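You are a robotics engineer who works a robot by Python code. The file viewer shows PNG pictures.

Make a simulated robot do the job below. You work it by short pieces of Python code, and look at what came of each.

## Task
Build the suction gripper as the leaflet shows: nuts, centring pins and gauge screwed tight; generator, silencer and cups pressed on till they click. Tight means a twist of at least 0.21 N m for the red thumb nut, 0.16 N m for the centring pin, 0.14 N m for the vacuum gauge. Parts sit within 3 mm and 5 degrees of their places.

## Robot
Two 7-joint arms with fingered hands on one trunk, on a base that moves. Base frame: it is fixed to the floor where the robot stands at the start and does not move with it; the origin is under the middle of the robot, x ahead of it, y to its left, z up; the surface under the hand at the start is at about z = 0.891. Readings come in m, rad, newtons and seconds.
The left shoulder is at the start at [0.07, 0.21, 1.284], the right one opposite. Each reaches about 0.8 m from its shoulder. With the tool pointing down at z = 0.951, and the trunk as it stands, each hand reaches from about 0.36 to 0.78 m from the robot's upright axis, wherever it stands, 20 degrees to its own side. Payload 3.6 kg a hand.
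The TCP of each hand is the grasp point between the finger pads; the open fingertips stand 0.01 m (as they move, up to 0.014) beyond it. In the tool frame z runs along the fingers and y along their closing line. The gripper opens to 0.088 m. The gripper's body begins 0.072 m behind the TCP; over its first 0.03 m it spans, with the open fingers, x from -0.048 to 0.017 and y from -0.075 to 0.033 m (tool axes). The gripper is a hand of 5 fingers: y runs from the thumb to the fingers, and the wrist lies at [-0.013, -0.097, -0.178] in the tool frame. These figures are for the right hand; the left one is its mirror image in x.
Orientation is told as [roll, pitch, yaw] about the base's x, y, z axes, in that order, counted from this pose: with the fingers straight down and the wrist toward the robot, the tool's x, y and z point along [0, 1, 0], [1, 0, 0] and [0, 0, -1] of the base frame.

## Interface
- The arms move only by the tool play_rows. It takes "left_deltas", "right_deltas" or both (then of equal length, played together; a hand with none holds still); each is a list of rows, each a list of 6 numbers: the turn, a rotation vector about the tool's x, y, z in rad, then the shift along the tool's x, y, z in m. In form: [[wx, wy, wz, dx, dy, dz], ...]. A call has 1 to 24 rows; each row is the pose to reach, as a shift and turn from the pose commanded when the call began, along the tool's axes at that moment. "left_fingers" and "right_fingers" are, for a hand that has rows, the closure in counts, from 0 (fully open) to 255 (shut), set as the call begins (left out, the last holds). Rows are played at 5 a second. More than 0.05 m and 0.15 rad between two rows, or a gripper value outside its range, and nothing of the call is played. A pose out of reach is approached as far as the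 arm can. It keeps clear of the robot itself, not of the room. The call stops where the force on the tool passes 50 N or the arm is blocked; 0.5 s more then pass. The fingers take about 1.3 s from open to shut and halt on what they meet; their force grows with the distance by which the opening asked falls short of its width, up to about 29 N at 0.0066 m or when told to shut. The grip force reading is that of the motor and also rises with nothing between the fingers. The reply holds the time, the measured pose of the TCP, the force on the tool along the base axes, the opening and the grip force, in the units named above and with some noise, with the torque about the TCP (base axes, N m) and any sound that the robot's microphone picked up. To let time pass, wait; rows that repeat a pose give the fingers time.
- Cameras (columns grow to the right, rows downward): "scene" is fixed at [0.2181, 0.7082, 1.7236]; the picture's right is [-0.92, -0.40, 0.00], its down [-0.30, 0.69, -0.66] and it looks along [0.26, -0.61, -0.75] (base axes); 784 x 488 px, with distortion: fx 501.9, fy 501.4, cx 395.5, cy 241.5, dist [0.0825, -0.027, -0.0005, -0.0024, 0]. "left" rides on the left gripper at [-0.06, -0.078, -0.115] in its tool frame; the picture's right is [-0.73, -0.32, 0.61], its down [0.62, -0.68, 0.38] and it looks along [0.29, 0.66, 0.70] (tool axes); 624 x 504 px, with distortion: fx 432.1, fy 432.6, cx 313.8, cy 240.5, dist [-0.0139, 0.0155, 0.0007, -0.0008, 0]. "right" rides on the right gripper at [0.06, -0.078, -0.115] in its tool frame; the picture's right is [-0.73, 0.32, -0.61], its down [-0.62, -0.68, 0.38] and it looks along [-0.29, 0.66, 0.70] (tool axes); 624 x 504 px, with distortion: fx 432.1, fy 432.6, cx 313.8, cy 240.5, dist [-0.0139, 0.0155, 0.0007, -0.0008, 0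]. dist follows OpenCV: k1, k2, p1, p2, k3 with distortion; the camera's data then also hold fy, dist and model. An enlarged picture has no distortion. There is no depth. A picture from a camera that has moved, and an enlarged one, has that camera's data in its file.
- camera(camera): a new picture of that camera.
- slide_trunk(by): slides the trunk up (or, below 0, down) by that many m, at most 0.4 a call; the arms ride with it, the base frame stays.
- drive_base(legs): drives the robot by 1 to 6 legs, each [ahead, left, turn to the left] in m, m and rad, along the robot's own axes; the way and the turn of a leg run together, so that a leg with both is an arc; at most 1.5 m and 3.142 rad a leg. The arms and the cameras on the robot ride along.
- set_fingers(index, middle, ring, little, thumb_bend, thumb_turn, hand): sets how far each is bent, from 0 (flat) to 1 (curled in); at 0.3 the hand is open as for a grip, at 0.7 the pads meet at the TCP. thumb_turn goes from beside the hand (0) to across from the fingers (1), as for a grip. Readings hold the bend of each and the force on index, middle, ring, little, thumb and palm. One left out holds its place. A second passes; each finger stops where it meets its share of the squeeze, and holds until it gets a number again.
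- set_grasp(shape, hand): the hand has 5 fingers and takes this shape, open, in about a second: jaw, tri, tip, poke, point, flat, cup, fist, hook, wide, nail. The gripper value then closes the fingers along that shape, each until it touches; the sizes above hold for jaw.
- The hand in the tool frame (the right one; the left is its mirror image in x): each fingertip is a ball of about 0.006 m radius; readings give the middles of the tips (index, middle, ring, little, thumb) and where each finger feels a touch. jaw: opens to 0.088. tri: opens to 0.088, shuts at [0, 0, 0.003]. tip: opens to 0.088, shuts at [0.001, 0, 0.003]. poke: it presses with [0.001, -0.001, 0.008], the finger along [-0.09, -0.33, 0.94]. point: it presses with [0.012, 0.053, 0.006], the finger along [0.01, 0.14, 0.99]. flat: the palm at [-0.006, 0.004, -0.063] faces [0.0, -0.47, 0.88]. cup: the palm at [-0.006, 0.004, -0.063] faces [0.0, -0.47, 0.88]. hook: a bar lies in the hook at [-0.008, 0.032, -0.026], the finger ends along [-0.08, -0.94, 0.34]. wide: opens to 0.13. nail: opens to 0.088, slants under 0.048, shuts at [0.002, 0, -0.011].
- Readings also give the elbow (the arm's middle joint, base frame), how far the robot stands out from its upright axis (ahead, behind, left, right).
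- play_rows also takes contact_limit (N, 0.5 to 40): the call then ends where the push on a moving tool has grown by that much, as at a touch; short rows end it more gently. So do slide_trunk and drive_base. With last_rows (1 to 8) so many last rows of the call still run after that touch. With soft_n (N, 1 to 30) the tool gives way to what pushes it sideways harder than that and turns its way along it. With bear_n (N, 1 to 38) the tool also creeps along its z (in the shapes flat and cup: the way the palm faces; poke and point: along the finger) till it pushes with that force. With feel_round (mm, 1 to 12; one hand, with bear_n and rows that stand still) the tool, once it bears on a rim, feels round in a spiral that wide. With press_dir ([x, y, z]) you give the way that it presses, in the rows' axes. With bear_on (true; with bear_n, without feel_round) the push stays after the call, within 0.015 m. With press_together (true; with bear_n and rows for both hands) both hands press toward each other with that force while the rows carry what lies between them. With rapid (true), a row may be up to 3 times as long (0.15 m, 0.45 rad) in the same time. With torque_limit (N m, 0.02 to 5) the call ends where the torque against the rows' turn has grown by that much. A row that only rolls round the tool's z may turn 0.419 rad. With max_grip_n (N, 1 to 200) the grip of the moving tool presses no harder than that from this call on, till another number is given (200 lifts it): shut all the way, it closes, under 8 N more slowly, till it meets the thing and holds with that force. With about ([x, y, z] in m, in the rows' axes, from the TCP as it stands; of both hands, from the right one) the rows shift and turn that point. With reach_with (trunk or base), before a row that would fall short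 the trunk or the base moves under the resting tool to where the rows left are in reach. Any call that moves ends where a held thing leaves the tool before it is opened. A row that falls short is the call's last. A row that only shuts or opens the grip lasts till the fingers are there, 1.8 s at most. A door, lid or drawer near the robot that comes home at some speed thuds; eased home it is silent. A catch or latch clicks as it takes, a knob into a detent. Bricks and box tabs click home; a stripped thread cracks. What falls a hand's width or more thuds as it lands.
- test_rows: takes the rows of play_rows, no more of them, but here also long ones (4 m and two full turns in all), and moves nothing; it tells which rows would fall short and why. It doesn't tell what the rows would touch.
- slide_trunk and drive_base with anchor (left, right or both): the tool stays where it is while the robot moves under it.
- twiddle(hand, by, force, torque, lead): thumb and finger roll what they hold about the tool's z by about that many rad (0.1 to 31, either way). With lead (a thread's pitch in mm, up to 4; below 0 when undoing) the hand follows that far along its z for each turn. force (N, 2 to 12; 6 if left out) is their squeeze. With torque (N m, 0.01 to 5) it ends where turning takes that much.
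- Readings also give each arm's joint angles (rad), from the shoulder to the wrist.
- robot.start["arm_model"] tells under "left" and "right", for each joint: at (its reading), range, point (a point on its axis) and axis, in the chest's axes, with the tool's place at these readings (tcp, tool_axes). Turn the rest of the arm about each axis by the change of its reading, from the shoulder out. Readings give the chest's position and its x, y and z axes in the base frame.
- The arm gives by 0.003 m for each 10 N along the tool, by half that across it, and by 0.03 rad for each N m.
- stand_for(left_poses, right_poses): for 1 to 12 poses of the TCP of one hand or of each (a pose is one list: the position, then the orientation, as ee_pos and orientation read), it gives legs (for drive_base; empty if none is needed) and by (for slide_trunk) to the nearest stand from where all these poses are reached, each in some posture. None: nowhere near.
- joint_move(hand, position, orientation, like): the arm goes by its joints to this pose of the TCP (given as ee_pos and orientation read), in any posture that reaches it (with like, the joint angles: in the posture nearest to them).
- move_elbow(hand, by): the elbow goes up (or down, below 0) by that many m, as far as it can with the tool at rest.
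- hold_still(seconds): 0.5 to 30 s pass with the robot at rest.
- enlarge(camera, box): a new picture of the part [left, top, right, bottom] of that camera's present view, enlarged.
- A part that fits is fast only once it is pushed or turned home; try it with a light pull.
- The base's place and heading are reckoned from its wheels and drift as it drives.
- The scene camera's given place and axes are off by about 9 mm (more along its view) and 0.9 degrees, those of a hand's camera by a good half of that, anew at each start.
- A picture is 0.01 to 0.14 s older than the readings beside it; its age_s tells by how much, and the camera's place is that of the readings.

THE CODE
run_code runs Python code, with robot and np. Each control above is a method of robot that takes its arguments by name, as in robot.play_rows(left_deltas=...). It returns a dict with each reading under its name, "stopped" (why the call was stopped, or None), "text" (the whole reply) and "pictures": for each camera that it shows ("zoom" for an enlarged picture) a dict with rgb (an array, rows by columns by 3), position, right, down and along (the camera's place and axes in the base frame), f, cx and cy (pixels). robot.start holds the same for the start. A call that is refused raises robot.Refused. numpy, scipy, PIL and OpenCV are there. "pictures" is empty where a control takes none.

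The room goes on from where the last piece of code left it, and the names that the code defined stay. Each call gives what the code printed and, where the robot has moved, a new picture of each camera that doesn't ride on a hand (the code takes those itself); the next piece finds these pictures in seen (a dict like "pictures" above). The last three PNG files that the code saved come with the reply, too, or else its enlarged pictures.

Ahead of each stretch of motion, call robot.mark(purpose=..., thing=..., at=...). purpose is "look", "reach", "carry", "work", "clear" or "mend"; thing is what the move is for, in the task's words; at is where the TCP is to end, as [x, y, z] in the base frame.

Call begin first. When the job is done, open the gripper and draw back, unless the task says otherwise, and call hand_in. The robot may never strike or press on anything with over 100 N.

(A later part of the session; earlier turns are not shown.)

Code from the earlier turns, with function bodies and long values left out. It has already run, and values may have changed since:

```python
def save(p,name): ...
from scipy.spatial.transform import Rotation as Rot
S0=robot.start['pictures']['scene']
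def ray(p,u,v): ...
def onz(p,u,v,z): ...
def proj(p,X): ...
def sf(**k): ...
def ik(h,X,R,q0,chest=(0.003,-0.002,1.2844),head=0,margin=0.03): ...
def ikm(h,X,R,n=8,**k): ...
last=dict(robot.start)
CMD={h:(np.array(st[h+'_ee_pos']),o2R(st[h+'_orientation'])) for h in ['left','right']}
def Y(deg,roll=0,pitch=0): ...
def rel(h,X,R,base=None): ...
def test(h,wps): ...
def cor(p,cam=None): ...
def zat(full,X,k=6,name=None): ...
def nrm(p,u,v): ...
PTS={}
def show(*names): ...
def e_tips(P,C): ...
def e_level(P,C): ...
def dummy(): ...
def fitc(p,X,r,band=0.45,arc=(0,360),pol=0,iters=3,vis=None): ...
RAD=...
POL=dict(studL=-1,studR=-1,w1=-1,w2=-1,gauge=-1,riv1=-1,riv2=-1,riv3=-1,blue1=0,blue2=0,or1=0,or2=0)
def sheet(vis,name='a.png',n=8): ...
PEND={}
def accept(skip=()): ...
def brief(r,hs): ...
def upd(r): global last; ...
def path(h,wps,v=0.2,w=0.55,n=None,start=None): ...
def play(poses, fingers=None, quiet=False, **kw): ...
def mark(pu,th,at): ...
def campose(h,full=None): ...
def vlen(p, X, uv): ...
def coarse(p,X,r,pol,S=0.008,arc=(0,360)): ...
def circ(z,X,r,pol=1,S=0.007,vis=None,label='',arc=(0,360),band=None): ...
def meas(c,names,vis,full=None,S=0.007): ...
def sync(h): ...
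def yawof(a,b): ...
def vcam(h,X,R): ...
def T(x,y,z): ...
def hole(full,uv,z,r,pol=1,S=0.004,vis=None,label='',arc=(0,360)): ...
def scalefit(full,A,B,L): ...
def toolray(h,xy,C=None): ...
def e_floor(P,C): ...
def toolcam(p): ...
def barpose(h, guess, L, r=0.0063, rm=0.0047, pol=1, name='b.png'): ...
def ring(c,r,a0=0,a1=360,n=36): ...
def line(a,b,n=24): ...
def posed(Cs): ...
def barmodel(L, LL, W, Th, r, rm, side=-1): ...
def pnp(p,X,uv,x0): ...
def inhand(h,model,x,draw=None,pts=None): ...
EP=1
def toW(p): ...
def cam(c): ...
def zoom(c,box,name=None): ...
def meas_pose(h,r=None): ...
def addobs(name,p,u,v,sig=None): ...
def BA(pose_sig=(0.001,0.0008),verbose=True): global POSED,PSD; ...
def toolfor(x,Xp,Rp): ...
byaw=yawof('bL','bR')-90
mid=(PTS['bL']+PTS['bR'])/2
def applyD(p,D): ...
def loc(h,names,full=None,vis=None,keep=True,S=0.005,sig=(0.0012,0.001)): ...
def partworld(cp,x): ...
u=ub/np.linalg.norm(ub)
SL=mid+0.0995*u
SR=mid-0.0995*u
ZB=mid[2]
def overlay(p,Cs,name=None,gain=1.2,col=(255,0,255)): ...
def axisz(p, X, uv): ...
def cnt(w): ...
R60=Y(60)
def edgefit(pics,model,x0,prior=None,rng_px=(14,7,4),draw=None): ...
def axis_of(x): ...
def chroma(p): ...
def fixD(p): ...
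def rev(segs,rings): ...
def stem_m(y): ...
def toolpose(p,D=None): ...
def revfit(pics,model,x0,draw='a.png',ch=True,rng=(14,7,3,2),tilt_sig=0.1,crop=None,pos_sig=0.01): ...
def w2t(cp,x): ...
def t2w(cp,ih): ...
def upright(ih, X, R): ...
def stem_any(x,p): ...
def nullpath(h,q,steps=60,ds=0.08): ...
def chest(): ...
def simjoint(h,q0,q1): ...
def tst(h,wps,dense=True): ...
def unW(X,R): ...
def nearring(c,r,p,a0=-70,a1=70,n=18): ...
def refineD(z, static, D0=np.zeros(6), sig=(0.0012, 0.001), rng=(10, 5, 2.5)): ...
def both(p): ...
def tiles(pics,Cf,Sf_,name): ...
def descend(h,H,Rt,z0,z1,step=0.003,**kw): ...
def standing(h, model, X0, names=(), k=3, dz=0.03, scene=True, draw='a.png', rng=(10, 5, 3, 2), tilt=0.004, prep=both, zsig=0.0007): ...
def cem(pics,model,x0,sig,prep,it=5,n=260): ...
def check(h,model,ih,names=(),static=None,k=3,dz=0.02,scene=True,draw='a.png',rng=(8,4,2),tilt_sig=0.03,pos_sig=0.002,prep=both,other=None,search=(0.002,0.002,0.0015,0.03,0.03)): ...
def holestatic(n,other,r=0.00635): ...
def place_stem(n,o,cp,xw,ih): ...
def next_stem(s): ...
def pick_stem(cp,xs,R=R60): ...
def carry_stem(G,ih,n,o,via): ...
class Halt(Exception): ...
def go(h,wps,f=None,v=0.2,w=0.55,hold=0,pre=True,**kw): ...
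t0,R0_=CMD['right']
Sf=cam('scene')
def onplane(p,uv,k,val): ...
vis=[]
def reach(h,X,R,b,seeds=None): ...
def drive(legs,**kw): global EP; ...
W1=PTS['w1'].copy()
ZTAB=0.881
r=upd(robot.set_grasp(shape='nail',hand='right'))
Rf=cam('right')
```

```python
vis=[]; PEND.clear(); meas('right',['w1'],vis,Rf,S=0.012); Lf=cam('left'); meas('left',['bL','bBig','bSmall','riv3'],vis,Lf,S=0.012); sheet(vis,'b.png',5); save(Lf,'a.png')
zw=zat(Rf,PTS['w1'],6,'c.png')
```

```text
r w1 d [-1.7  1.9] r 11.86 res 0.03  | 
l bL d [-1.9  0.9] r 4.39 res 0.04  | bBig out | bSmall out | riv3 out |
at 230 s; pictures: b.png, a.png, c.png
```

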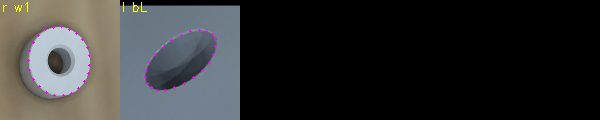

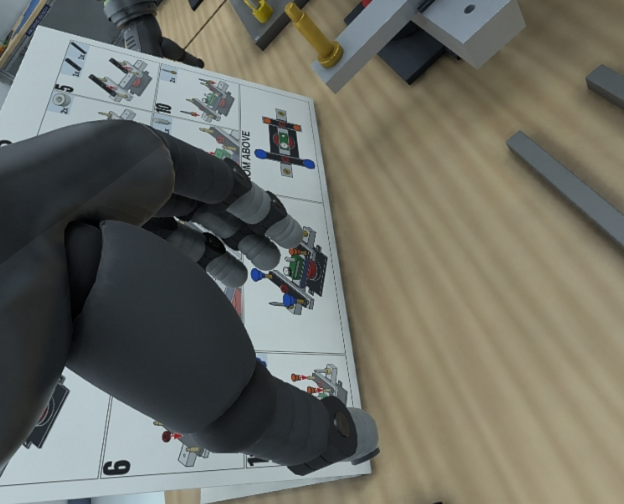

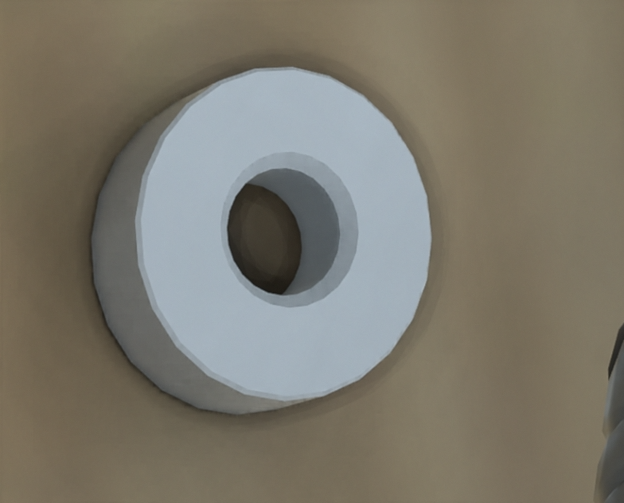

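```python
accept(); BA()
def retake(h):
    return cam(h)
def washer_pick(n,R):
    full=cam('right'); vis=[]; X,zz,uv=hole(full,proj(cor(full),PTS[n])[0],PTS[n][2],0.01185,pol=-1,vis=vis,label=n)
    CMD['right']=campose('right',full); G=np.r_[X[:2],ZTAB+0.0005]-R@[0.0015,-0.0005,0]
    go('right',[(G+[0,0,0.02],R),(G,R)],v=0.07,quiet=True)
    play({'right':[CMD['right']]*4},bear_n=3)
    play({'right':[CMD['right']]*6},fingers={'right':255},bear_n=3,max_grip_n=5)
    t0,R0_=CMD['right']; mark('carry','white spacer',t0+[0,0,0.03])
    play({'right':[(t0+[0,0,0.008*i],R0_) for i in range(1,5)]}); print(last['right_fingertips'])
washer_pick('w1',Y(50))
Rf=cam('right'); save(Rf,'a.png'); zw=zat(Rf,campose('right',Rf)[0]+[0,0,0.008],4,'b.png')
```

```text
n 141 rms 0.32 worst [('leafB', 'scene', 1.2), ('leafB', 'left', 1.0), ('st2', 'right', 0.9)] pose dev [0.33 0.36 0.4  0.47 0.37 0.33] dW [ 1.8 -0.5 -1.4]
w1 [ 0.7182 -0.2097  0.8888] r 11.94 res 0.03
t 232.8 stopped: None
 right pos [ 0.7155 -0.2142  0.8761] ori [ 0.3  0.  50. ] F [-0.3, -0.4, -0.7] T [-0.01, -0.03, 0.02] open 0.0362 grip 0.0 ff [0.1, 0.0, 0.0, 0.0, 0.0, 0.1]
  > right joints allow a turn about the tool's z of: [1.396, -1.047]
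  > stops so far: 1
  > right_mean force: [-0.04, -0.01, 0.14]
t 235.7 stopped: None
 right pos [ 0.7161 -0.2134  0.8752] ori [ 0.3 -0.1 50. ] F [1.4, -0.5, 2.3] T [0.03, -0.02, -0.01] open 0.0175 grip 4.7 ff [6.4, 0.0, 0.1, 0.0, 5.8, 0.0]
  > right joints allow a turn about the tool's z of: [1.396, -1.047]
  > stops so far: 1
  > right_mean force: [-0.19, -0.14, 3.41]
  > right_touch: [[0.0033, 0.0097, -0.0103], -, -, -, [0.0006, -0.0123, -0.01]]
t 236.9 stopped: None
 right pos [ 0.7163 -0.2129  0.9069] ori [ 0.3 -0.1 50. ] F [0.1, -0.4, -0.7] T [0.01, 0.03, 0.01] open 0.0168 grip 5.1 ff [5.1, 0.0, 0.1, 0.1, 5.1, 0.0]
  > right joints allow a turn about the tool's z of: [2.618, -1.047]
  > stops so far: 1
  > right_touch: [[0.0013, 0.0101, -0.0106], -, -, -, [0.0006, -0.0118, -0.0099]]
[[0.0019, 0.0136, -0.0101], [-0.0067, -0.0022, -0.0478], [-0.0211, -0.0055, -0.0534], [-0.0304, -0.0057, -0.0587], [0.0018, -0.0175, -0.0112]]
at 237 s; pictures: scene, a.png, b.png
```

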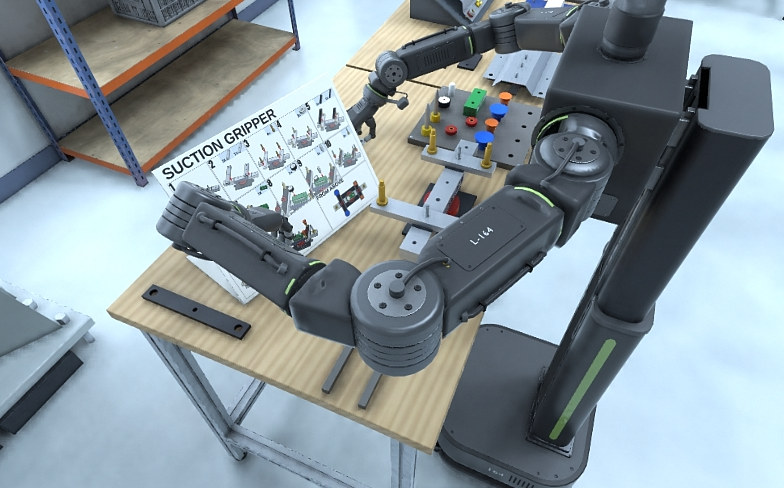

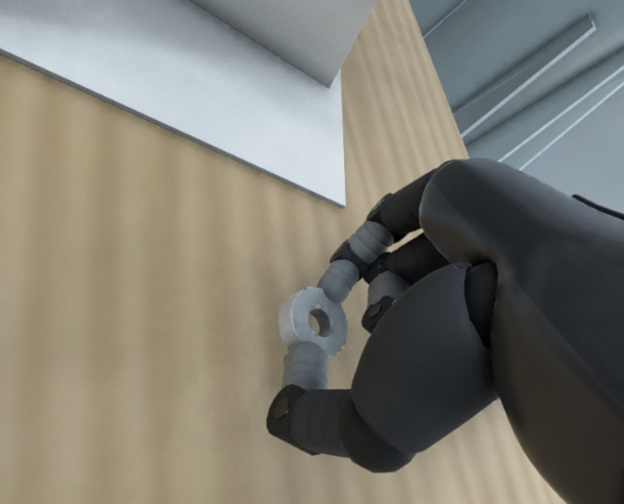

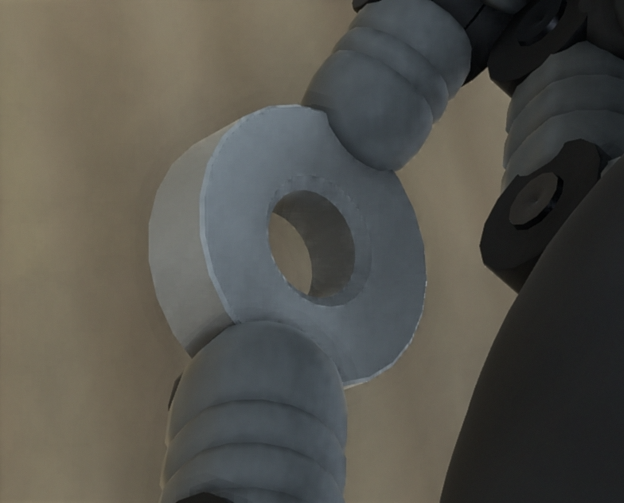

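```python
WASH=rev([(0.001,0.007,.012,.012,6)],[(0.008,.0117,-180,180),(0.008,.0056,-180,180),(0.007,.0046,-180,180),(0.0003,.012,-70,70)])
WASHS=rev([(0.001,0.007,.012,.012,6)],[(0.0003,.012,-75,75),(0.008,.0117,-75,75)])
def wash_any(x,p): return (WASHS if p['cam']=='scene' else WASH)(x,p)
def raw(p): q=dict(p); q['rgb']=p['rgb']*1.6; return q
ihw=(np.array([0.002,-0.001,-0.005]),np.array([0,0,-1.]))
cp,xw,ihw,pics=check('right',wash_any,ihw,k=4,dz=0.004,scene=False,prep=raw,search=(0.001,0.001,0.001,0.06,0.06),tilt_sig=0.1,pos_sig=0.001,rng=(5,3,2))
```

```text
D [-0.  0. -0.  0.  0. -0.] part [ 0.7175 -0.2112  0.9104] tilt [-0.1  1.2] in hand [ 0.0019 -0.0016 -0.0041] [ 0.0178  0.0167 -0.9997]
at 237 s; pictures: a.png
```

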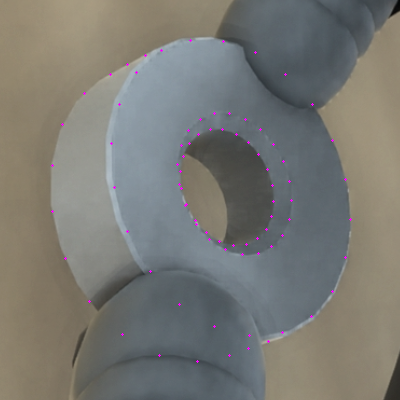

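```python
def beam():
    global mid,u,SL,SR,ZB,byaw
    mid=(PTS['bL']+PTS['bR']+PTS['bBig']+PTS['bSmall'])/4; ub=PTS['bL']-PTS['bR']; u=ub/np.linalg.norm(ub); ZB=mid[2]; SL=mid+0.0996*u; SR=mid-0.0996*u; byaw=yawof('bL','bR')-90
    print('SL',SL,'SR',SR,byaw,np.linalg.norm(ub))
beam(); ZS=PTS['studL'][2]; print(ZS)
def studstatic(S,z0=0.018,z1=0.040):
    m=rev([(z0,z1,.0039,.0039,20)],[])
    return lambda p:m(np.r_[S,0,0],p)
R90=Y(90); CMD['right']=cp
H,Rt=upright(ihw,np.r_[SL[:2],ZS+0.005],R90); t0=cp[0]
mark('carry','white spacer',H-[0,0,0.035])
go('right',[(t0+[-0.02,0,0.08],Y(55)),([0.6,-0.17,1.06],Y(70)),([0.49,-0.04,1.055],Y(87)),(H+[0.002,-0.004,0.02],Rt),(H,Rt)],v=0.18,hold=1); print(last['right_joint angles'])
cp,xw,ihw,pics=check('right',wash_any,ihw,names=['bL','hLN'],static=studstatic(SL),k=3,dz=-0.008,prep=raw,search=None,tilt_sig=0.05,pos_sig=0.0007,rng=(10,5,3,2)); print(xw[:3]-SL); save(cam('right'),'b.png')
```

```text
SL [0.4486 0.0245 0.9609] SR [ 0.448  -0.1747  0.9609] -0.17023433182014003 0.3295827921544915
1.00769582310955
t 240.4 stopped: None
 right pos [0.4469 0.0237 1.01  ] ori [ 1.1 -1.  89.4] F [-0.2, -0.1, 0.4] T [0.02, -0.03, 0.01] open 0.0175 grip 4.5 ff [5.5, 0.1, 0.0, 0.0, 5.5, 0.0]
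  > right joints allow a turn about the tool's z of: [0.698, -2.443]
  > stops so far: 1
  > right_touch: [[0.0021, 0.0094, -0.0108], -, -, -, [0.002, -0.012, -0.01]]
[1.154, 0.468, -1.489, 2.218, 1.112, -1.045, 0.176]
r bL d [0.1 1. ] r 4.42 res 0.02  | r hLN d [1.7 0.9] r 6.39 res 0.30 BAD | 
loc right 1 D [-0.2 -0.1 -0.  -0.4  0.6 -0. ] res 0.6 tool [0.4494 0.0248 1.01  ] [ 0.98 -0.98 89.56]
D [-0.3 -0.2 -0.  -0.5  0.9 -0. ] part [0.4478 0.0232 1.014 ] tilt [ 0.4 -1.2] in hand [ 0.0018 -0.0013 -0.0042] [ 0.0108 -0.0042 -0.9999]
[-0.0008 -0.0013  0.053 ]
at 240 s; pictures: scene, a.png, b.png
```

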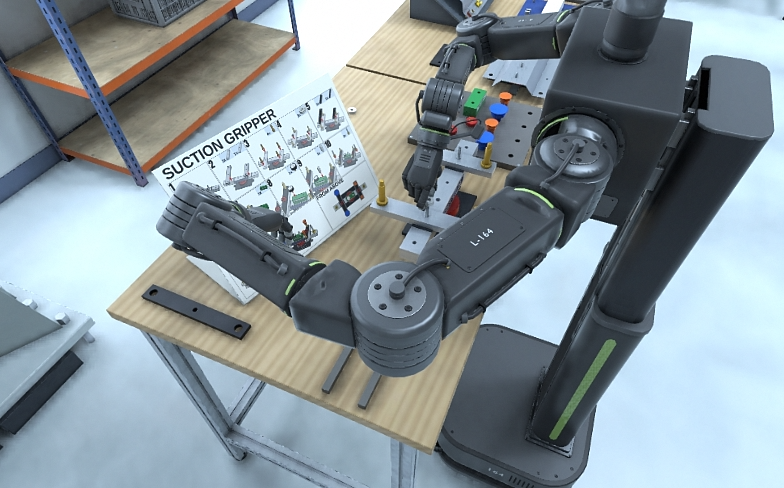

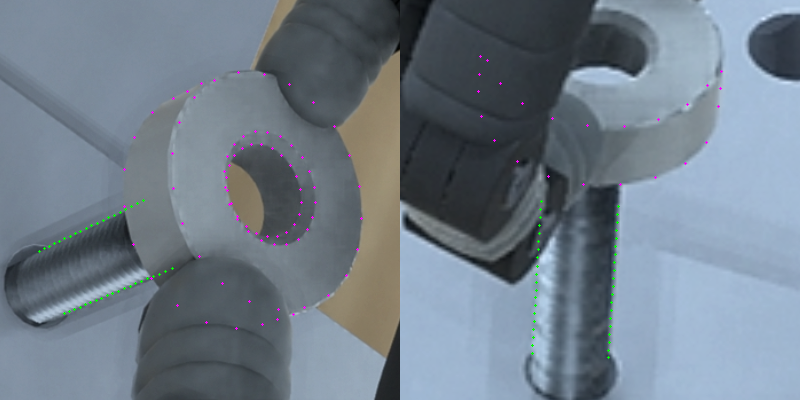

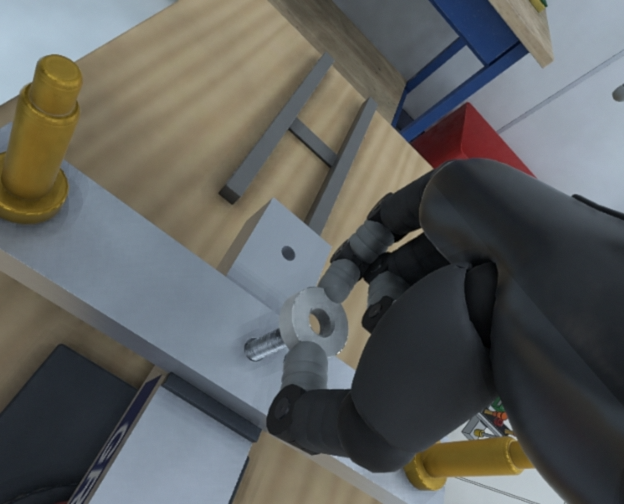

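```python
ZBAR=ZB+0.016
CMD['right']=cp; H,Rt=upright(ihw,np.r_[SL[:2],ZBAR],cp[1])
r=descend('right',H,Rt,xw[2]-ZBAR,0.0012,step=0.0035,contact_limit=2)
print(t2w(campose('right'),ihw)[:3]-np.r_[SL[:2],ZBAR]); zat(cam('right'),np.r_[SL[:2],ZBAR+0.01],3,'a.png')
```

```text
t 242.1 stopped: stopped in row 6 (right hand): the force on the tool changed by as much as was asked; the commanded pose now lies on the row's line, as far along as the tool got
 right pos [0.4483 0.0267 1.0022] ori [ 0.7 -0.1 90. ] F [-0.4, -0.2, -0.5] T [0.01, -0.03, 0.02] open 0.0178 grip 5.0 ff [5.7, 0.0, 0.0, 0.0, 8.4, 0.0]
  > right joints allow a turn about the tool's z of: [2.094, -2.443]
  > stops so far: 1
  > stopped in row 6 (right hand): the force on the tool changed by as much as was asked; the commanded pose now lies on the row's line, as far along as the tool got
  > right_touch: [[0.0019, 0.0099, -0.0107], -, -, -, [0.0011, -0.0117, -0.0101]]
[0.0011 0.0034 0.029 ]
at 242 s; pictures: scene, a.png
```

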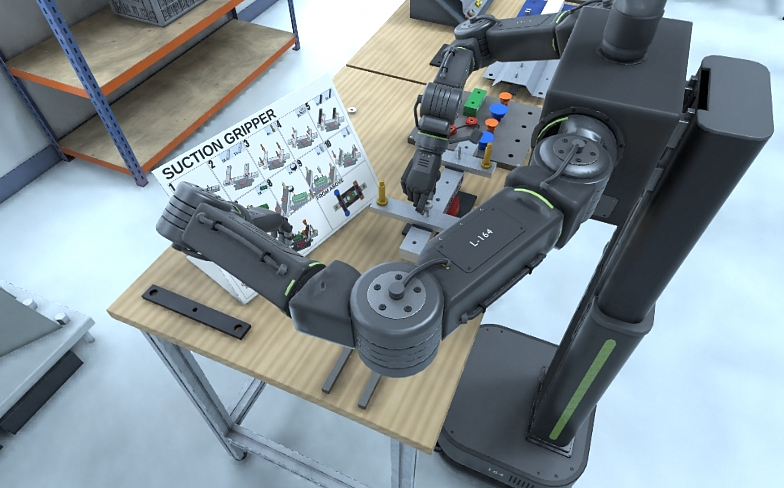

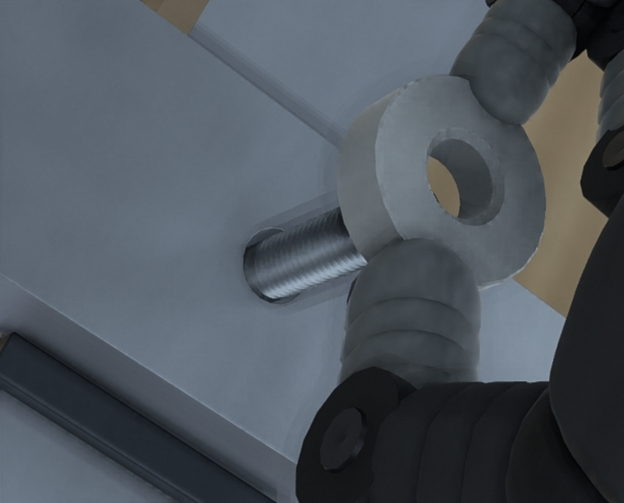

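```python
cp,xw,ihw,pics=check('right',wash_any,ihw,names=['bL'],static=studstatic(SL,z1=0.036),k=3,dz=-0.008,prep=raw,search=None,tilt_sig=0.08,pos_sig=0.0007,rng=(10,5,3,2)); print(xw[:3]-SL)
```

```text
r bL d [0.9 0.4] r 4.39 res 0.01  | 
loc right 1 D [ 0.1 -0.2  0.  -0.8 -0.2 -0. ] res 0.8 tool [0.4507 0.0291 1.0014] [ 0.66  0.06 90.04]
D [-0.  -0.2  0.  -0.6  0.1 -0.6] part [0.4491 0.0269 1.0068] tilt [-0.8  1.4] in hand [ 0.0019 -0.0016 -0.0051] [ 0.0263  0.0238 -0.9994]
[0.0005 0.0024 0.0459]
at 242 s; pictures: a.png
```

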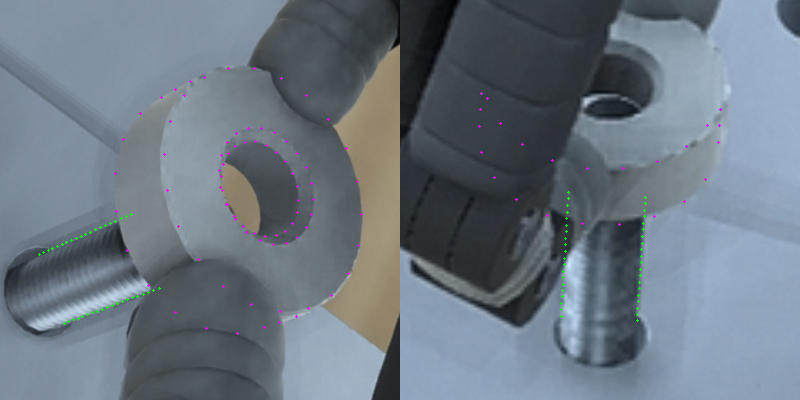

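```python
CMD['right']=cp; H,Rt=upright(ihw,np.r_[SL[:2],ZBAR],cp[1]); z0=xw[2]-ZBAR
r=play({'right':[(H+[0,0,z0+0.0005],Rt)]*2+[(H+[0,0,z],Rt) for z in np.r_[np.arange(z0-0.001,0.003,-0.0035),0.0012]]},contact_limit=2)
print(t2w(campose('right'),ihw)[:3]-np.r_[SL[:2],ZBAR]); zat(cam('right'),np.r_[SL[:2],ZBAR+0.01],3,'a.png')
```

```text
t 244.6 stopped: stopped in row 10 (right hand): the force on the tool changed by as much as was asked; the commanded pose now lies on the row's line, as far along as the tool got
 right pos [0.4478 0.0246 0.9827] ori [ 1.4 -1.3 90. ] F [0.4, 2.8, -0.8] T [-0.03, 0.05, 0.0] open 0.0177 grip 5.1 ff [6.2, 0.1, 0.0, 0.1, 4.0, 0.1]
  > right joints allow a turn about the tool's z of: [0.698, -2.618]
  > stops so far: 1
  > stopped in row 10 (right hand): the force on the tool changed by as much as was asked; the commanded pose now lies on the row's line, as far along as the tool got
  > right_touch: [[0.0019, 0.0108, -0.0103], -, -, -, [0.0012, -0.0122, -0.0111]]
[ 0.001  -0.0007  0.0116]
at 245 s; pictures: scene, a.png
```

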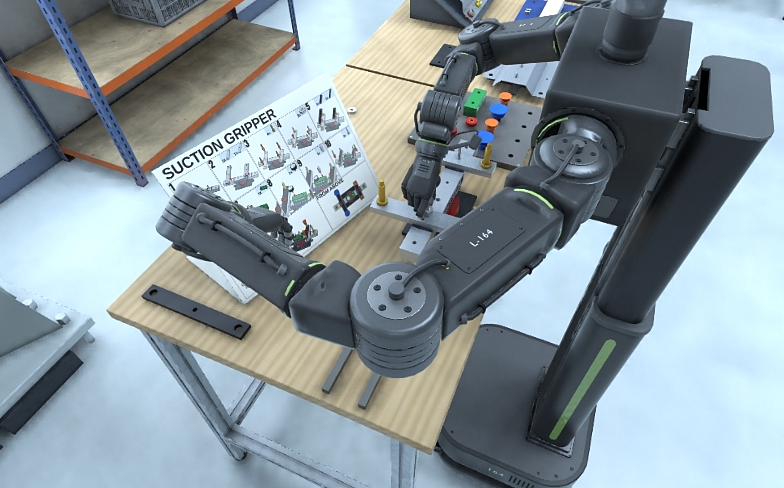

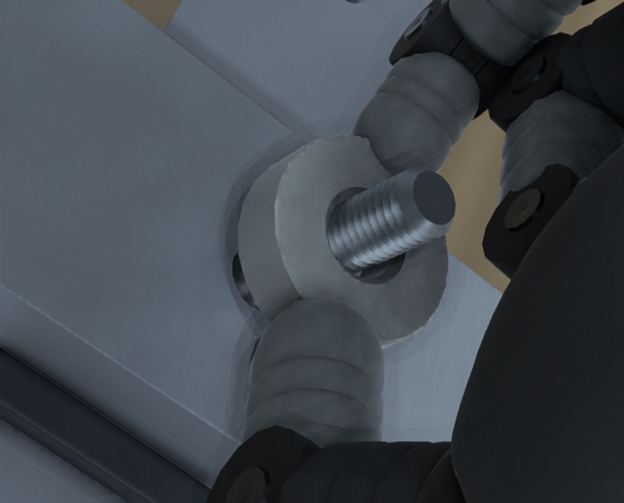

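```python
t0,R0_=CMD['right']; mark('clear','white spacer',t0+[0,0,0.06])
play({'right':[CMD['right']]*3},fingers={'right':cnt(0.036)},quiet=True)
W2=PTS['w2']; mark('reach','white spacer',W2)
go('right',[(t0+[0,0,0.045],R90),([0.5,-0.07,1.06],Y(80)),([0.62,-0.22,1.06],Y(45)),([0.78,-0.34,0.99],Y(8)),(W2*[1,1,0]+[0,0,0.935],Y(0))],v=0.22,w=0.6,hold=2); print(last['right_joint angles'])
Rf=cam('right'); save(Rf,'a.png'); zat(cam('scene'),SL+[0,0,0.02],6,'b.png')
vis=[]; cp,D=loc('right',['w2','ksN','ksM','ksF'],Rf,vis)
```

```text
t 250.8 stopped: None
 right pos [ 0.8153 -0.3678  0.9347] ori [ 0.3  0.  -0.2] F [-0.1, 0.4, -0.1] T [-0.03, 0.03, 0.02] open 0.0351 grip 0.0 ff [0.1, 0.0, 0.0, 0.0, 0.0, 0.1]
  > right joints allow a turn about the tool's z of: [1.396, -0.698]
  > stops so far: 1
  > right_mean force: [0.94, -0.45, -0.26]
[1.115, 0.738, -1.272, 1.072, 1.028, -0.791, 0.442]
r w2 d [-1.4  0.2] r 11.92 res 0.04  | ksN out | r ksM d [-0.9 -0.1] r 4.95 res 0.05  | r ksF d [-1.  -0.4] r 7.98 res 0.06  | 
loc right 3 D [ 0.8 -0.2 -1.4  0.5 -0.7  0.4] res 1.1 tool [ 0.8191 -0.3653  0.9356] [ 0.14  0.15 -0.13]
at 251 s; pictures: scene, a.png, b.png
```

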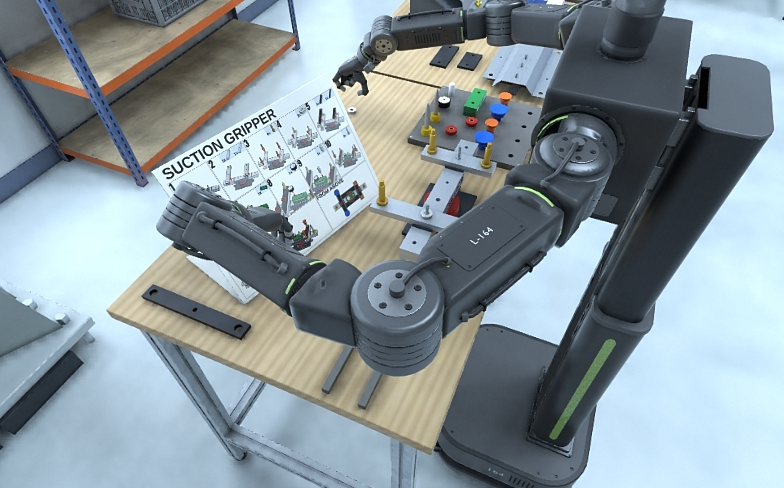

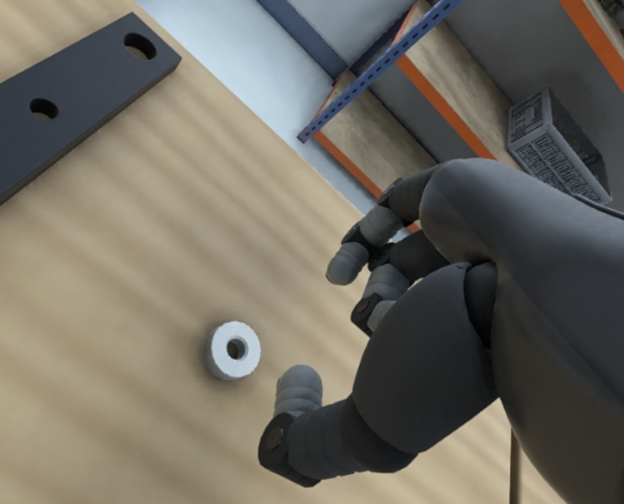

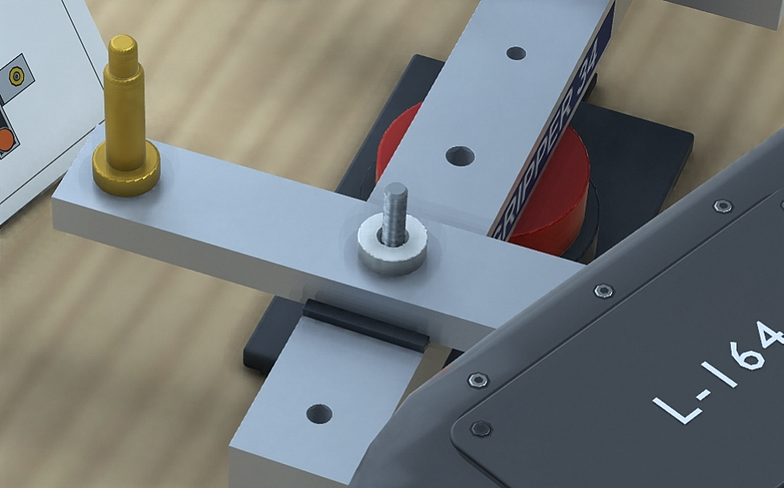

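```python
washer_pick('w2',Y(0))
ihw=(np.array([0.002,-0.0015,-0.0042]),np.array([0,0,-1.]))
cp,xw,ihw,pics=check('right',wash_any,ihw,k=4,dz=0.004,scene=False,prep=raw,search=(0.001,0.001,0.001,0.06,0.06),tilt_sig=0.1,pos_sig=0.001,rng=(5,3,2),draw='c.png')
CMD['right']=cp; H,Rt=upright(ihw,np.r_[SR[:2],ZS+0.004],R90); t0=cp[0]
mark('carry','white spacer',H-[0,0,0.03])
go('right',[(t0+[-0.04,0.01,0.08],Y(12)),([0.62,-0.27,1.06],Y(55)),([0.49,-0.2,1.062],Y(88)),(H+[0.001,0,0.03],Rt),(H,Rt)],v=0.18,hold=2); print(last['right_joint angles'])
cp,xw,ihw,pics=check('right',wash_any,ihw,names=['bSmall','bBig'],static=studstatic(SR),k=3,dz=-0.008,prep=raw,search=None,tilt_sig=0.05,pos_sig=0.0007,rng=(10,5,3,2)); print(xw[:3]-SR)
```

```text
w2 [ 0.8194 -0.3624  0.8888] r 11.92 res 0.04
t 253.6 stopped: None
 right pos [ 0.8183 -0.3661  0.8768] ori [-0.3 -0.1 -0.1] F [-0.7, -0.4, 0.0] T [0.03, -0.02, 0.0] open 0.0351 grip 0.1 ff [0.1, 0.0, 0.0, 0.0, 0.1, 0.1]
  > right joints allow a turn about the tool's z of: [1.047, -0.175]
  > stops so far: 1
  > right_mean force: [0.29, -0.08, -0.09]
t 256.3 stopped: None
 right pos [ 0.8176 -0.3661  0.8772] ori [-0.3 -0.1 -0.1] F [1.2, -0.5, 1.7] T [0.01, -0.01, -0.03] open 0.0179 grip 4.9 ff [6.4, 0.0, 0.0, 0.1, 6.5, 0.0]
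  > right joints allow a turn about the tool's z of: [1.047, -0.175]
  > stops so far: 1
  > right_mean force: [-0.65, -0.57, 3.26]
  > right_touch: [[-0.0001, 0.0093, -0.0089], -, -, -, [0.0026, -0.0117, -0.0099]]
t 257.6 stopped: None
 right pos [ 0.8175 -0.3669  0.9078] ori [-0.3 -0.1 -0.1] F [-0.2, 0.1, -0.1] T [0.01, -0.03, 0.02] open 0.0171 grip 4.9 ff [4.8, 0.0, 0.0, 0.0, 5.0, 0.0]
  > right joints allow a turn about the tool's z of: [1.222, -0.698]
  > stops so far: 1
  > right_touch: [[-0.0013, 0.0092, -0.0053], -, -, -, [0.0006, -0.0114, -0.0062]]
[[0.0031, 0.0147, -0.0097], [-0.0066, -0.0012, -0.0479], [-0.0204, -0.0051, -0.0528], [-0.0306, -0.0051, -0.0571], [0.002, -0.0176, -0.011]]
D [ 0.  0. -0.  0.  0. -0.] part [ 0.8198 -0.3654  0.9089] tilt [-6.7  5.9] in hand [ 0.0008 -0.0015 -0.0018] [ 0.0948 -0.1145 -0.9889]
t 261.9 stopped: None
 right pos [ 0.444  -0.174   1.0118] ori [ 5.4  6.2 90.4] F [-0.7, 0.6, 0.3] T [-0.02, 0.0, 0.01] open 0.0164 grip 4.7 ff [4.6, 0.1, 0.1, 0.0, 4.8, 0.0]
  > right joints allow a turn about the tool's z of: [0.349, -3.142]
  > stops so far: 1
  > right_mean force: [0.02, -0.1, -0.87]
  > right_touch: [[0.002, 0.0094, -0.01], -, -, -, [0.0022, -0.0121, -0.0048]]
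[1.021, 1.114, -1.279, 2.396, 1.527, -1.121, -0.354]
r bSmall d [0.5 1.1] r 3.69 res 0.01  | r bBig d [0.7 1.2] r 5.27 res 0.02  | 
loc right 2 D [-0.  -0.3 -0.2 -0.8  0.4 -0.2] res 0.8 tool [ 0.4468 -0.1725  1.0107] [ 5.33  6.16 90.46]
D [ 0.  -0.3 -0.2 -0.4  0.4 -0.1] part [ 0.4472 -0.1732  1.013 ] tilt [-4.9 -3.5] in hand [ 0.     -0.0011 -0.0021] [ 0.1755 -0.1665 -0.9703]
[-0.0008  0.0015  0.0521]
at 262 s; pictures: scene, c.png, a.png
```

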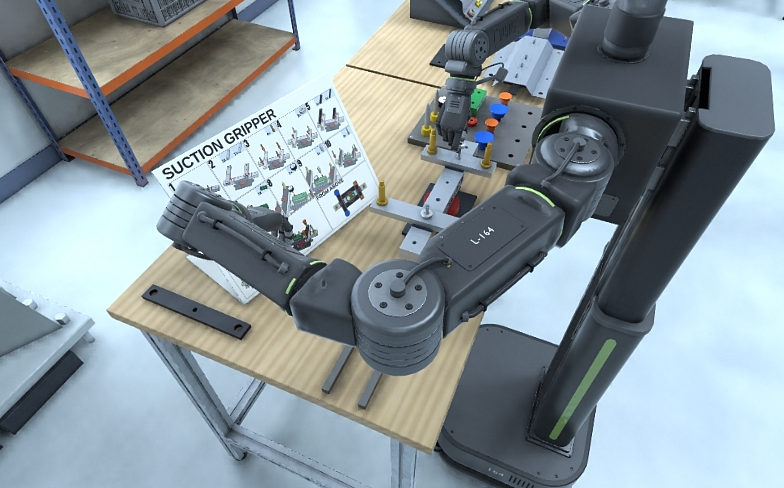

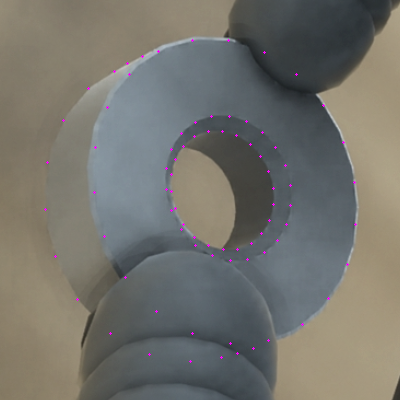

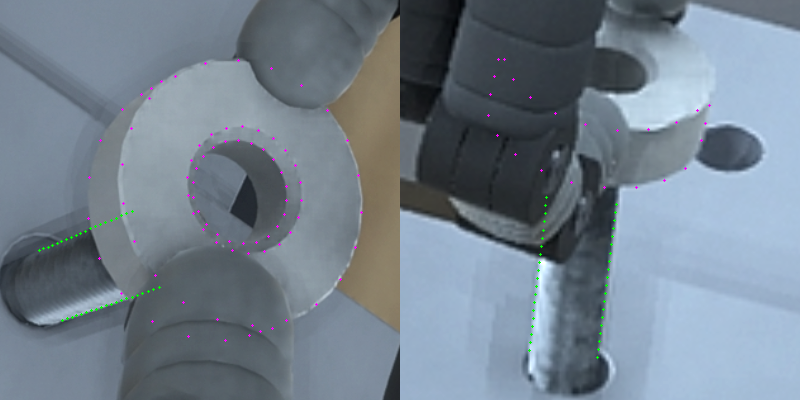

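```python
CMD['right']=cp; _,Rfull=upright(ihw,np.r_[SR[:2],ZBAR],cp[1]); Rt=Rot.from_rotvec(0.6*Rot.from_matrix(Rfull@cp[1].T).as_rotvec()).as_matrix()@cp[1]
H=np.r_[SR[:2],ZBAR]-Rt@ihw[0]; z0=xw[2]-ZBAR
play({'right':[(H+[0,0,z0-0.001],Rt)]+[(H+[0,0,z0-0.003],Rt)]*2},quiet=True)
cp,xw,ihw,pics=check('right',wash_any,ihw,names=['bSmall','bBig'],static=studstatic(SR),k=3,dz=-0.008,prep=raw,search=None,tilt_sig=0.05,pos_sig=0.0007,rng=(10,5,3,2)); off=xw[:3]-SR; print(off)
if np.linalg.norm(off[:2])<0.003:
    CMD['right']=cp; H=np.r_[SR[:2],ZBAR]-cp[1]@ihw[0]
    r=descend('right',H,cp[1],xw[2]-ZBAR,0.014,contact_limit=2)
    zat(cam('right'),np.r_[SR[:2],ZBAR+0.02],3,'b.png')
```

```text
r bSmall d [1.  1.1] r 3.70 res 0.01  | r bBig d [1.1 1.1] r 5.26 res 0.02  | 
loc right 2 D [ 0.1 -0.4 -0.1 -1.1  0.2 -0.3] res 1.1 tool [ 0.4487 -0.1728  1.0075] [ 8.29  8.12 90.85]
D [ 0.1 -0.4 -0.1 -1.1  0.1 -0.7] part [ 0.4487 -0.1739  1.0105] tilt [-1.5 -1.4] in hand [ 0.0003 -0.0014 -0.0025] [ 0.1675 -0.1658 -0.9718]
[0.0007 0.0008 0.0496]
t 264.7 stopped: None
 right pos [ 0.4453 -0.1748  0.9879] ori [ 8.5  8.3 90.7] F [0.2, -0.2, -1.0] T [-0.02, -0.01, 0.0] open 0.0161 grip 5.3 ff [4.7, 0.1, 0.0, 0.0, 4.9, 0.0]
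  > right joints allow a turn about the tool's z of: [0.524, -3.142]
  > stops so far: 1
  > right_touch: [[0.002, 0.0095, -0.0104], -, -, -, [-0.0018, -0.0129, -0.0048]]
at 265 s; pictures: scene, a.png, b.png
```

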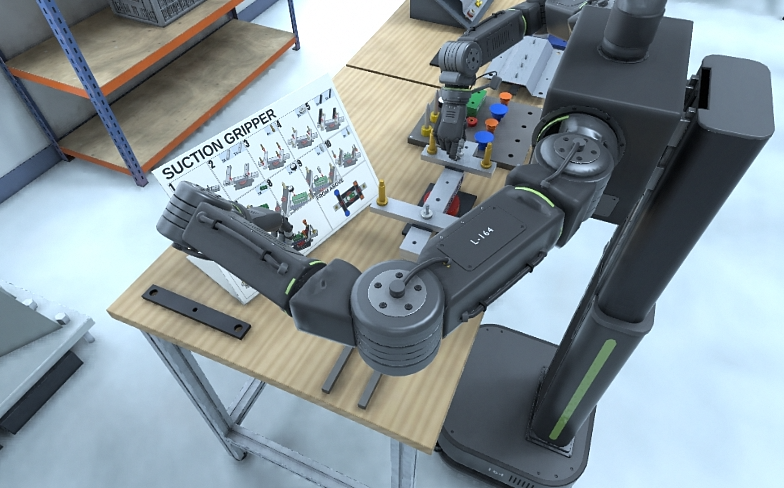

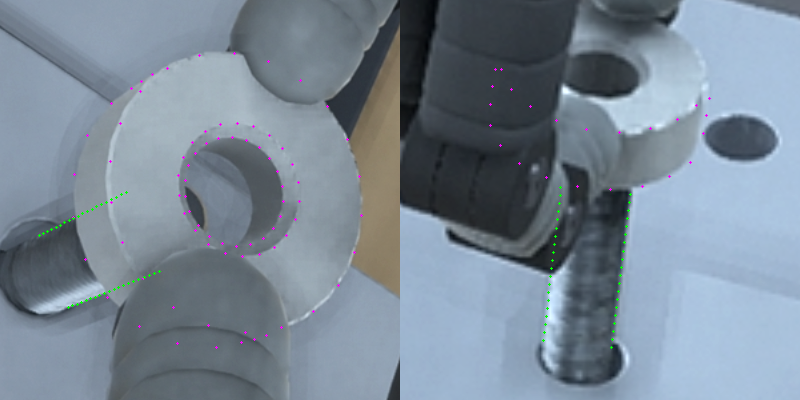

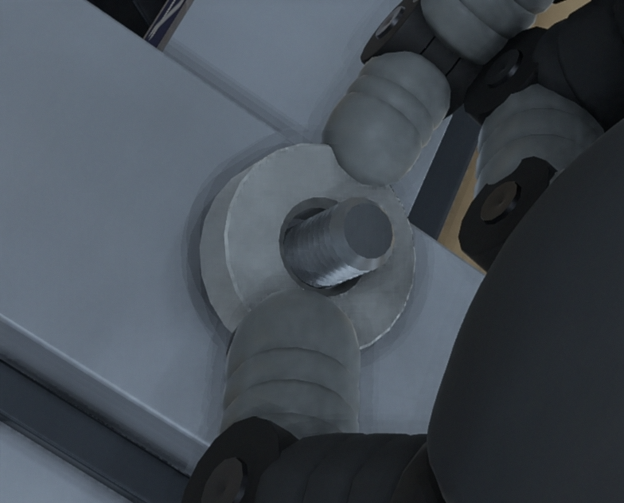

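```python
t0,R0_=CMD['right']; mark('clear','white spacer',[0.66,-0.29,1.08])
play({'right':[CMD['right']]*3},fingers={'right':cnt(0.036)},quiet=True)
go('right',[(t0+[0,0,0.04],Y(90,roll=3,pitch=3)),([0.5,-0.23,1.075],R90),([0.66,-0.29,1.08],R90)],v=0.2); print(last['right_joint angles'])
Sf=cam('scene'); zat(Sf,SR+[0,0,0.02],6,'a.png'); z=zoom('scene',[520,130,700,242],'b.png')
print('leaflet foot',[onz(cor(S0),*uv,0.881) for uv in [(243,304),(383,195),(186,257)]])
f0=onz(cor(S0),243,304,0.881); f1=onz(cor(S0),383,195,0.881); d=(f1-f0)/np.linalg.norm(f1-f0); o,rr=ray(cor(S0),152,173); print('top left',o+rr*((f0-o)@d)/(rr@d))
print([onplane(Sf,uv,1,y).round(3) for uv in [(592,217),(617,222)] for y in (0.0,-0.046)])
```

```text
t 269.2 stopped: None
 right pos [ 0.6568 -0.2936  1.0812] ori [ 0.1  0.1 89.8] F [0.1, -1.2, 0.6] T [-0.01, 0.01, -0.01] open 0.0348 grip 0.1 ff [0.0, 0.0, 0.1, 0.0, 0.0, 0.0]
  > right joints allow a turn about the tool's z of: [3.142, -0.349]
  > stops so far: 1
[1.44, 1.018, -1.408, 1.511, 2.077, -1.319, -1.138]
leaflet foot [array([0.7247, 0.3096, 0.881 ]), array([ 0.5994, -0.0869,  0.881 ]), array([0.9048, 0.2555, 0.881 ])]
top left [0.8706 0.2635 1.1347]
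[array([0.149, 0.   , 1.072]), array([ 0.144, -0.046,  1.03 ]), array([ 0.108, -0.   ,  1.076]), array([ 0.101, -0.046,  1.034])]
at 269 s; pictures: scene, a.png, b.png
```

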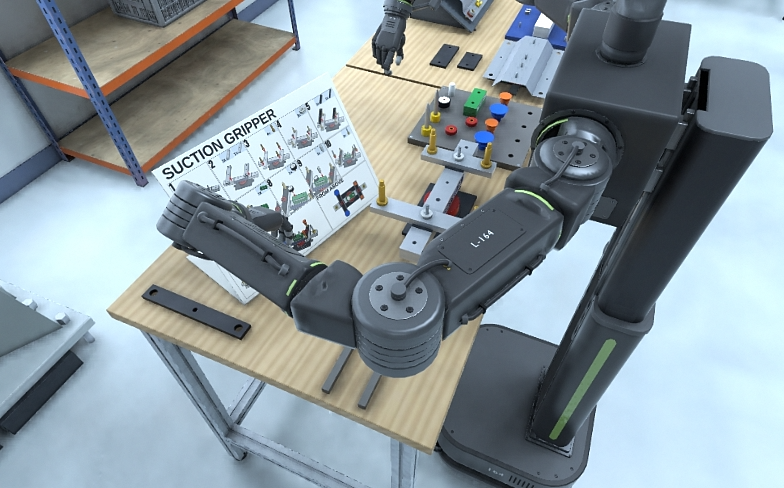

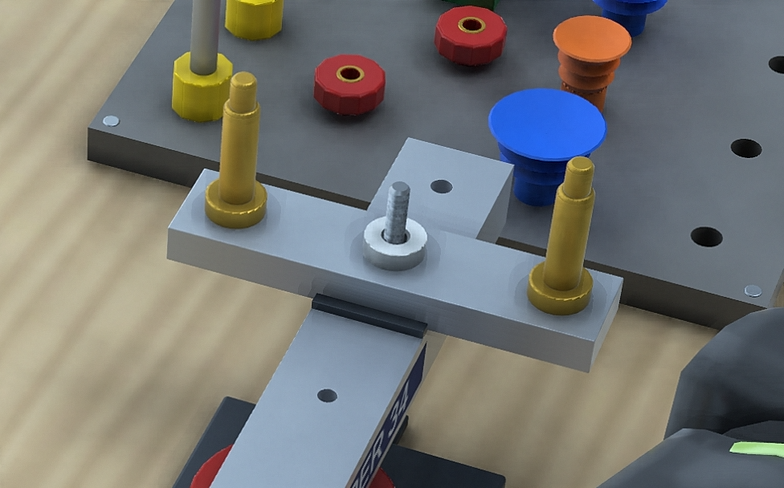

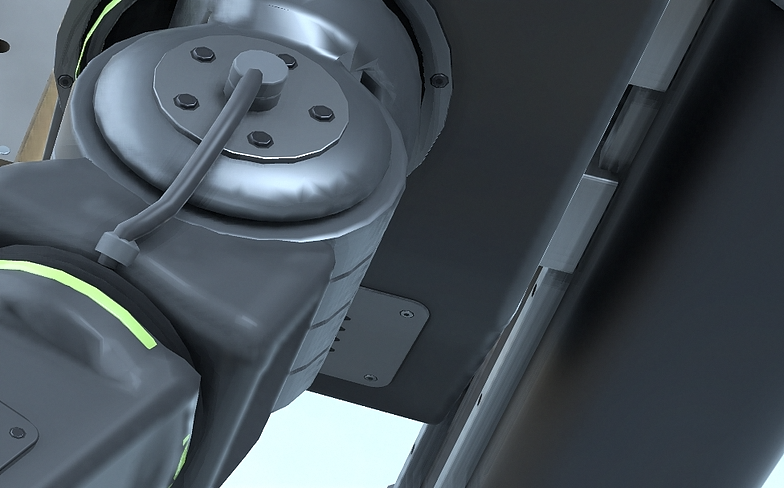

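```python
mark('reach','black strips',PTS['ksM'])
r=drive([[0.102,0.042,0.0]],contact_limit=15)
assert not r['stopped']
r=upd(robot.slide_trunk(by=-0.05)); brief(r,['left','right'])
upd(robot.set_grasp(shape='tri',hand='right')); upd(robot.set_grasp(shape='tri',hand='left'))
sync('left'); sync('right')
Rks=Y(90+yawof('ksF','ksN')); Rkl=Y(-90+yawof('klF','klN'))
PL=path('left',[(PTS['klM']*[1,1,0]+[0,0.004,0.935],Rkl)],v=0.1); PR=path('right',[(PTS['ksM']*[1,1,0]+[0,0,0.935],Rks)],n=len(PL)+2)
print(tst('left',[(PTS['klM']*[1,1,0]+[0,0,0.935],Rkl),(PTS['klM']*[1,1,0]+[0,0,0.888],Rkl)]),tst('right',[(PTS['ksM']*[1,1,0]+[0,0,0.935],Rks),(PTS['ksM']*[1,1,0]+[0,0,0.888],Rks)]))
save(cam('left'),'a.png'); save(cam('right'),'b.png')
```

```text
t 272.5 stopped: None
  > stops so far: 1
[0.2368, -0.008, 0.002]
t 273.8 stopped: None
 left pos [0.7052 0.3515 1.0399] ori [  0.1   0.1 -90.4] F [-0.3, 0.0, -0.2] T [-0.01, -0.03, 0.01] open 0.0647 grip 0.0 ff [0.1, 0.1, 0.0, 0.0, 0.1, 0.1]
 right pos [ 0.7537 -0.2519  1.0304] ori [ 0.   0.2 89.6] F [-0.6, 0.0, -0.2] T [0.0, 0.0, 0.0] open 0.0348 grip 0.1 ff [0.0, 0.0, 0.1, 0.0, 0.0, 0.0]
  > stops so far: 1
every row is in reach every row is in reach
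at 276 s; pictures: scene, a.png, b.png
```

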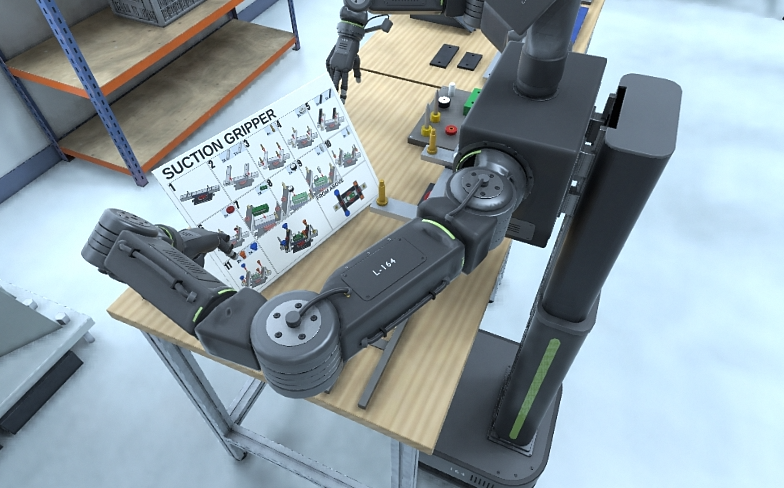

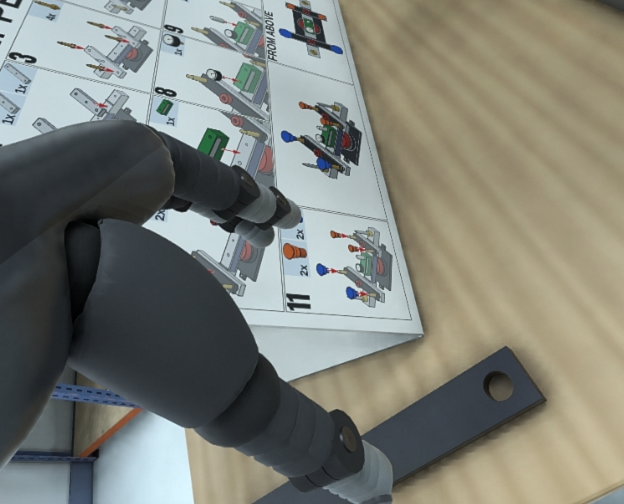

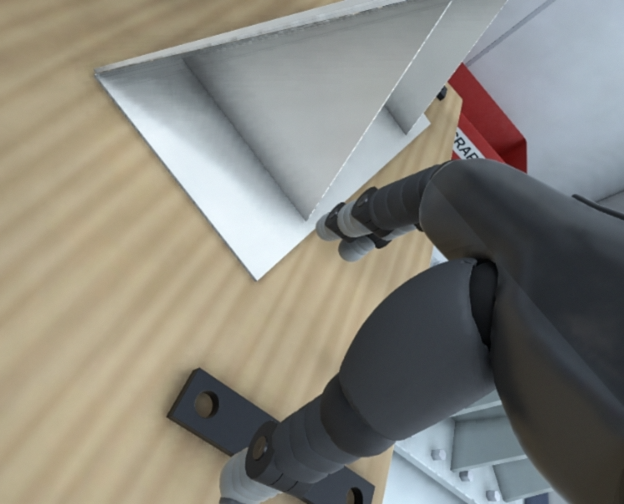

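```python
PL=path('left',[(PTS['klM']*[1,1,0]+[0,0.003,0.93],Rkl)],v=0.1); PR=path('right',[(PTS['ksM']*[1,1,0]+[0,0,0.93],Rks)],n=len(PL))
play({'left':PL+[PL[-1]]*2,'right':PR},fingers={'left':cnt(0.056),'right':cnt(0.056)})
Lf=cam('left'); Rf=cam('right'); vis=[]; PEND.clear()
POL.update(ksN=0,ksM=0,ksF=0); RAD.update(klF=.0079,klN=.0079,ksN=.0079,ksF=.0079)
meas('left',['klN','klM','klF'],vis,Lf); meas('right',['ksN','ksM','ksF'],vis,Rf); sheet(vis,'c.png',6)
save(Lf,'a.png'); save(Rf,'b.png')
```

```text
t 278.1 stopped: None
 left pos [0.7908 0.3618 0.9279] ori [ -0.2  -0.1 -91. ] F [0.4, 0.0, -0.6] T [-0.02, 0.02, 0.01] open 0.0553 grip 0.0 ff [0.0, 0.0, 0.0, 0.0, 0.0, 0.1]
 right pos [ 0.8514 -0.2458  0.9282] ori [ 0.2  0.1 89.7] F [0.4, -0.2, -0.2] T [0.04, -0.02, 0.03] open 0.0552 grip 0.1 ff [0.1, 0.1, 0.0, 0.1, 0.0, 0.0]
  > left joints allow a turn about the tool's z of: [0.0, -1.222]
  > right joints allow a turn about the tool's z of: [3.142, 0.0]
  > stops so far: 1
  > left_mean force: [0.32, 0.52, 0.34]
  > right_mean force: [-0.25, -0.02, -0.47]
l klN d [-0.  -0.7] r 8.18 res 0.05  | l klM d [ 0.9 -0.8] r 4.93 res 0.04  | l klF d [ 1.6 -1.1] r 8.09 res 0.12  | 
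r ksN d [ 0.3 -2.7] r 8.01 res 0.08  | r ksM d [ 0.5 -2.9] r 4.93 res 0.05  | r ksF d [ 4.8 -6.7] r 8.14 res 0.38 BAD |
at 278 s; pictures: scene, c.png, a.png, b.png
```

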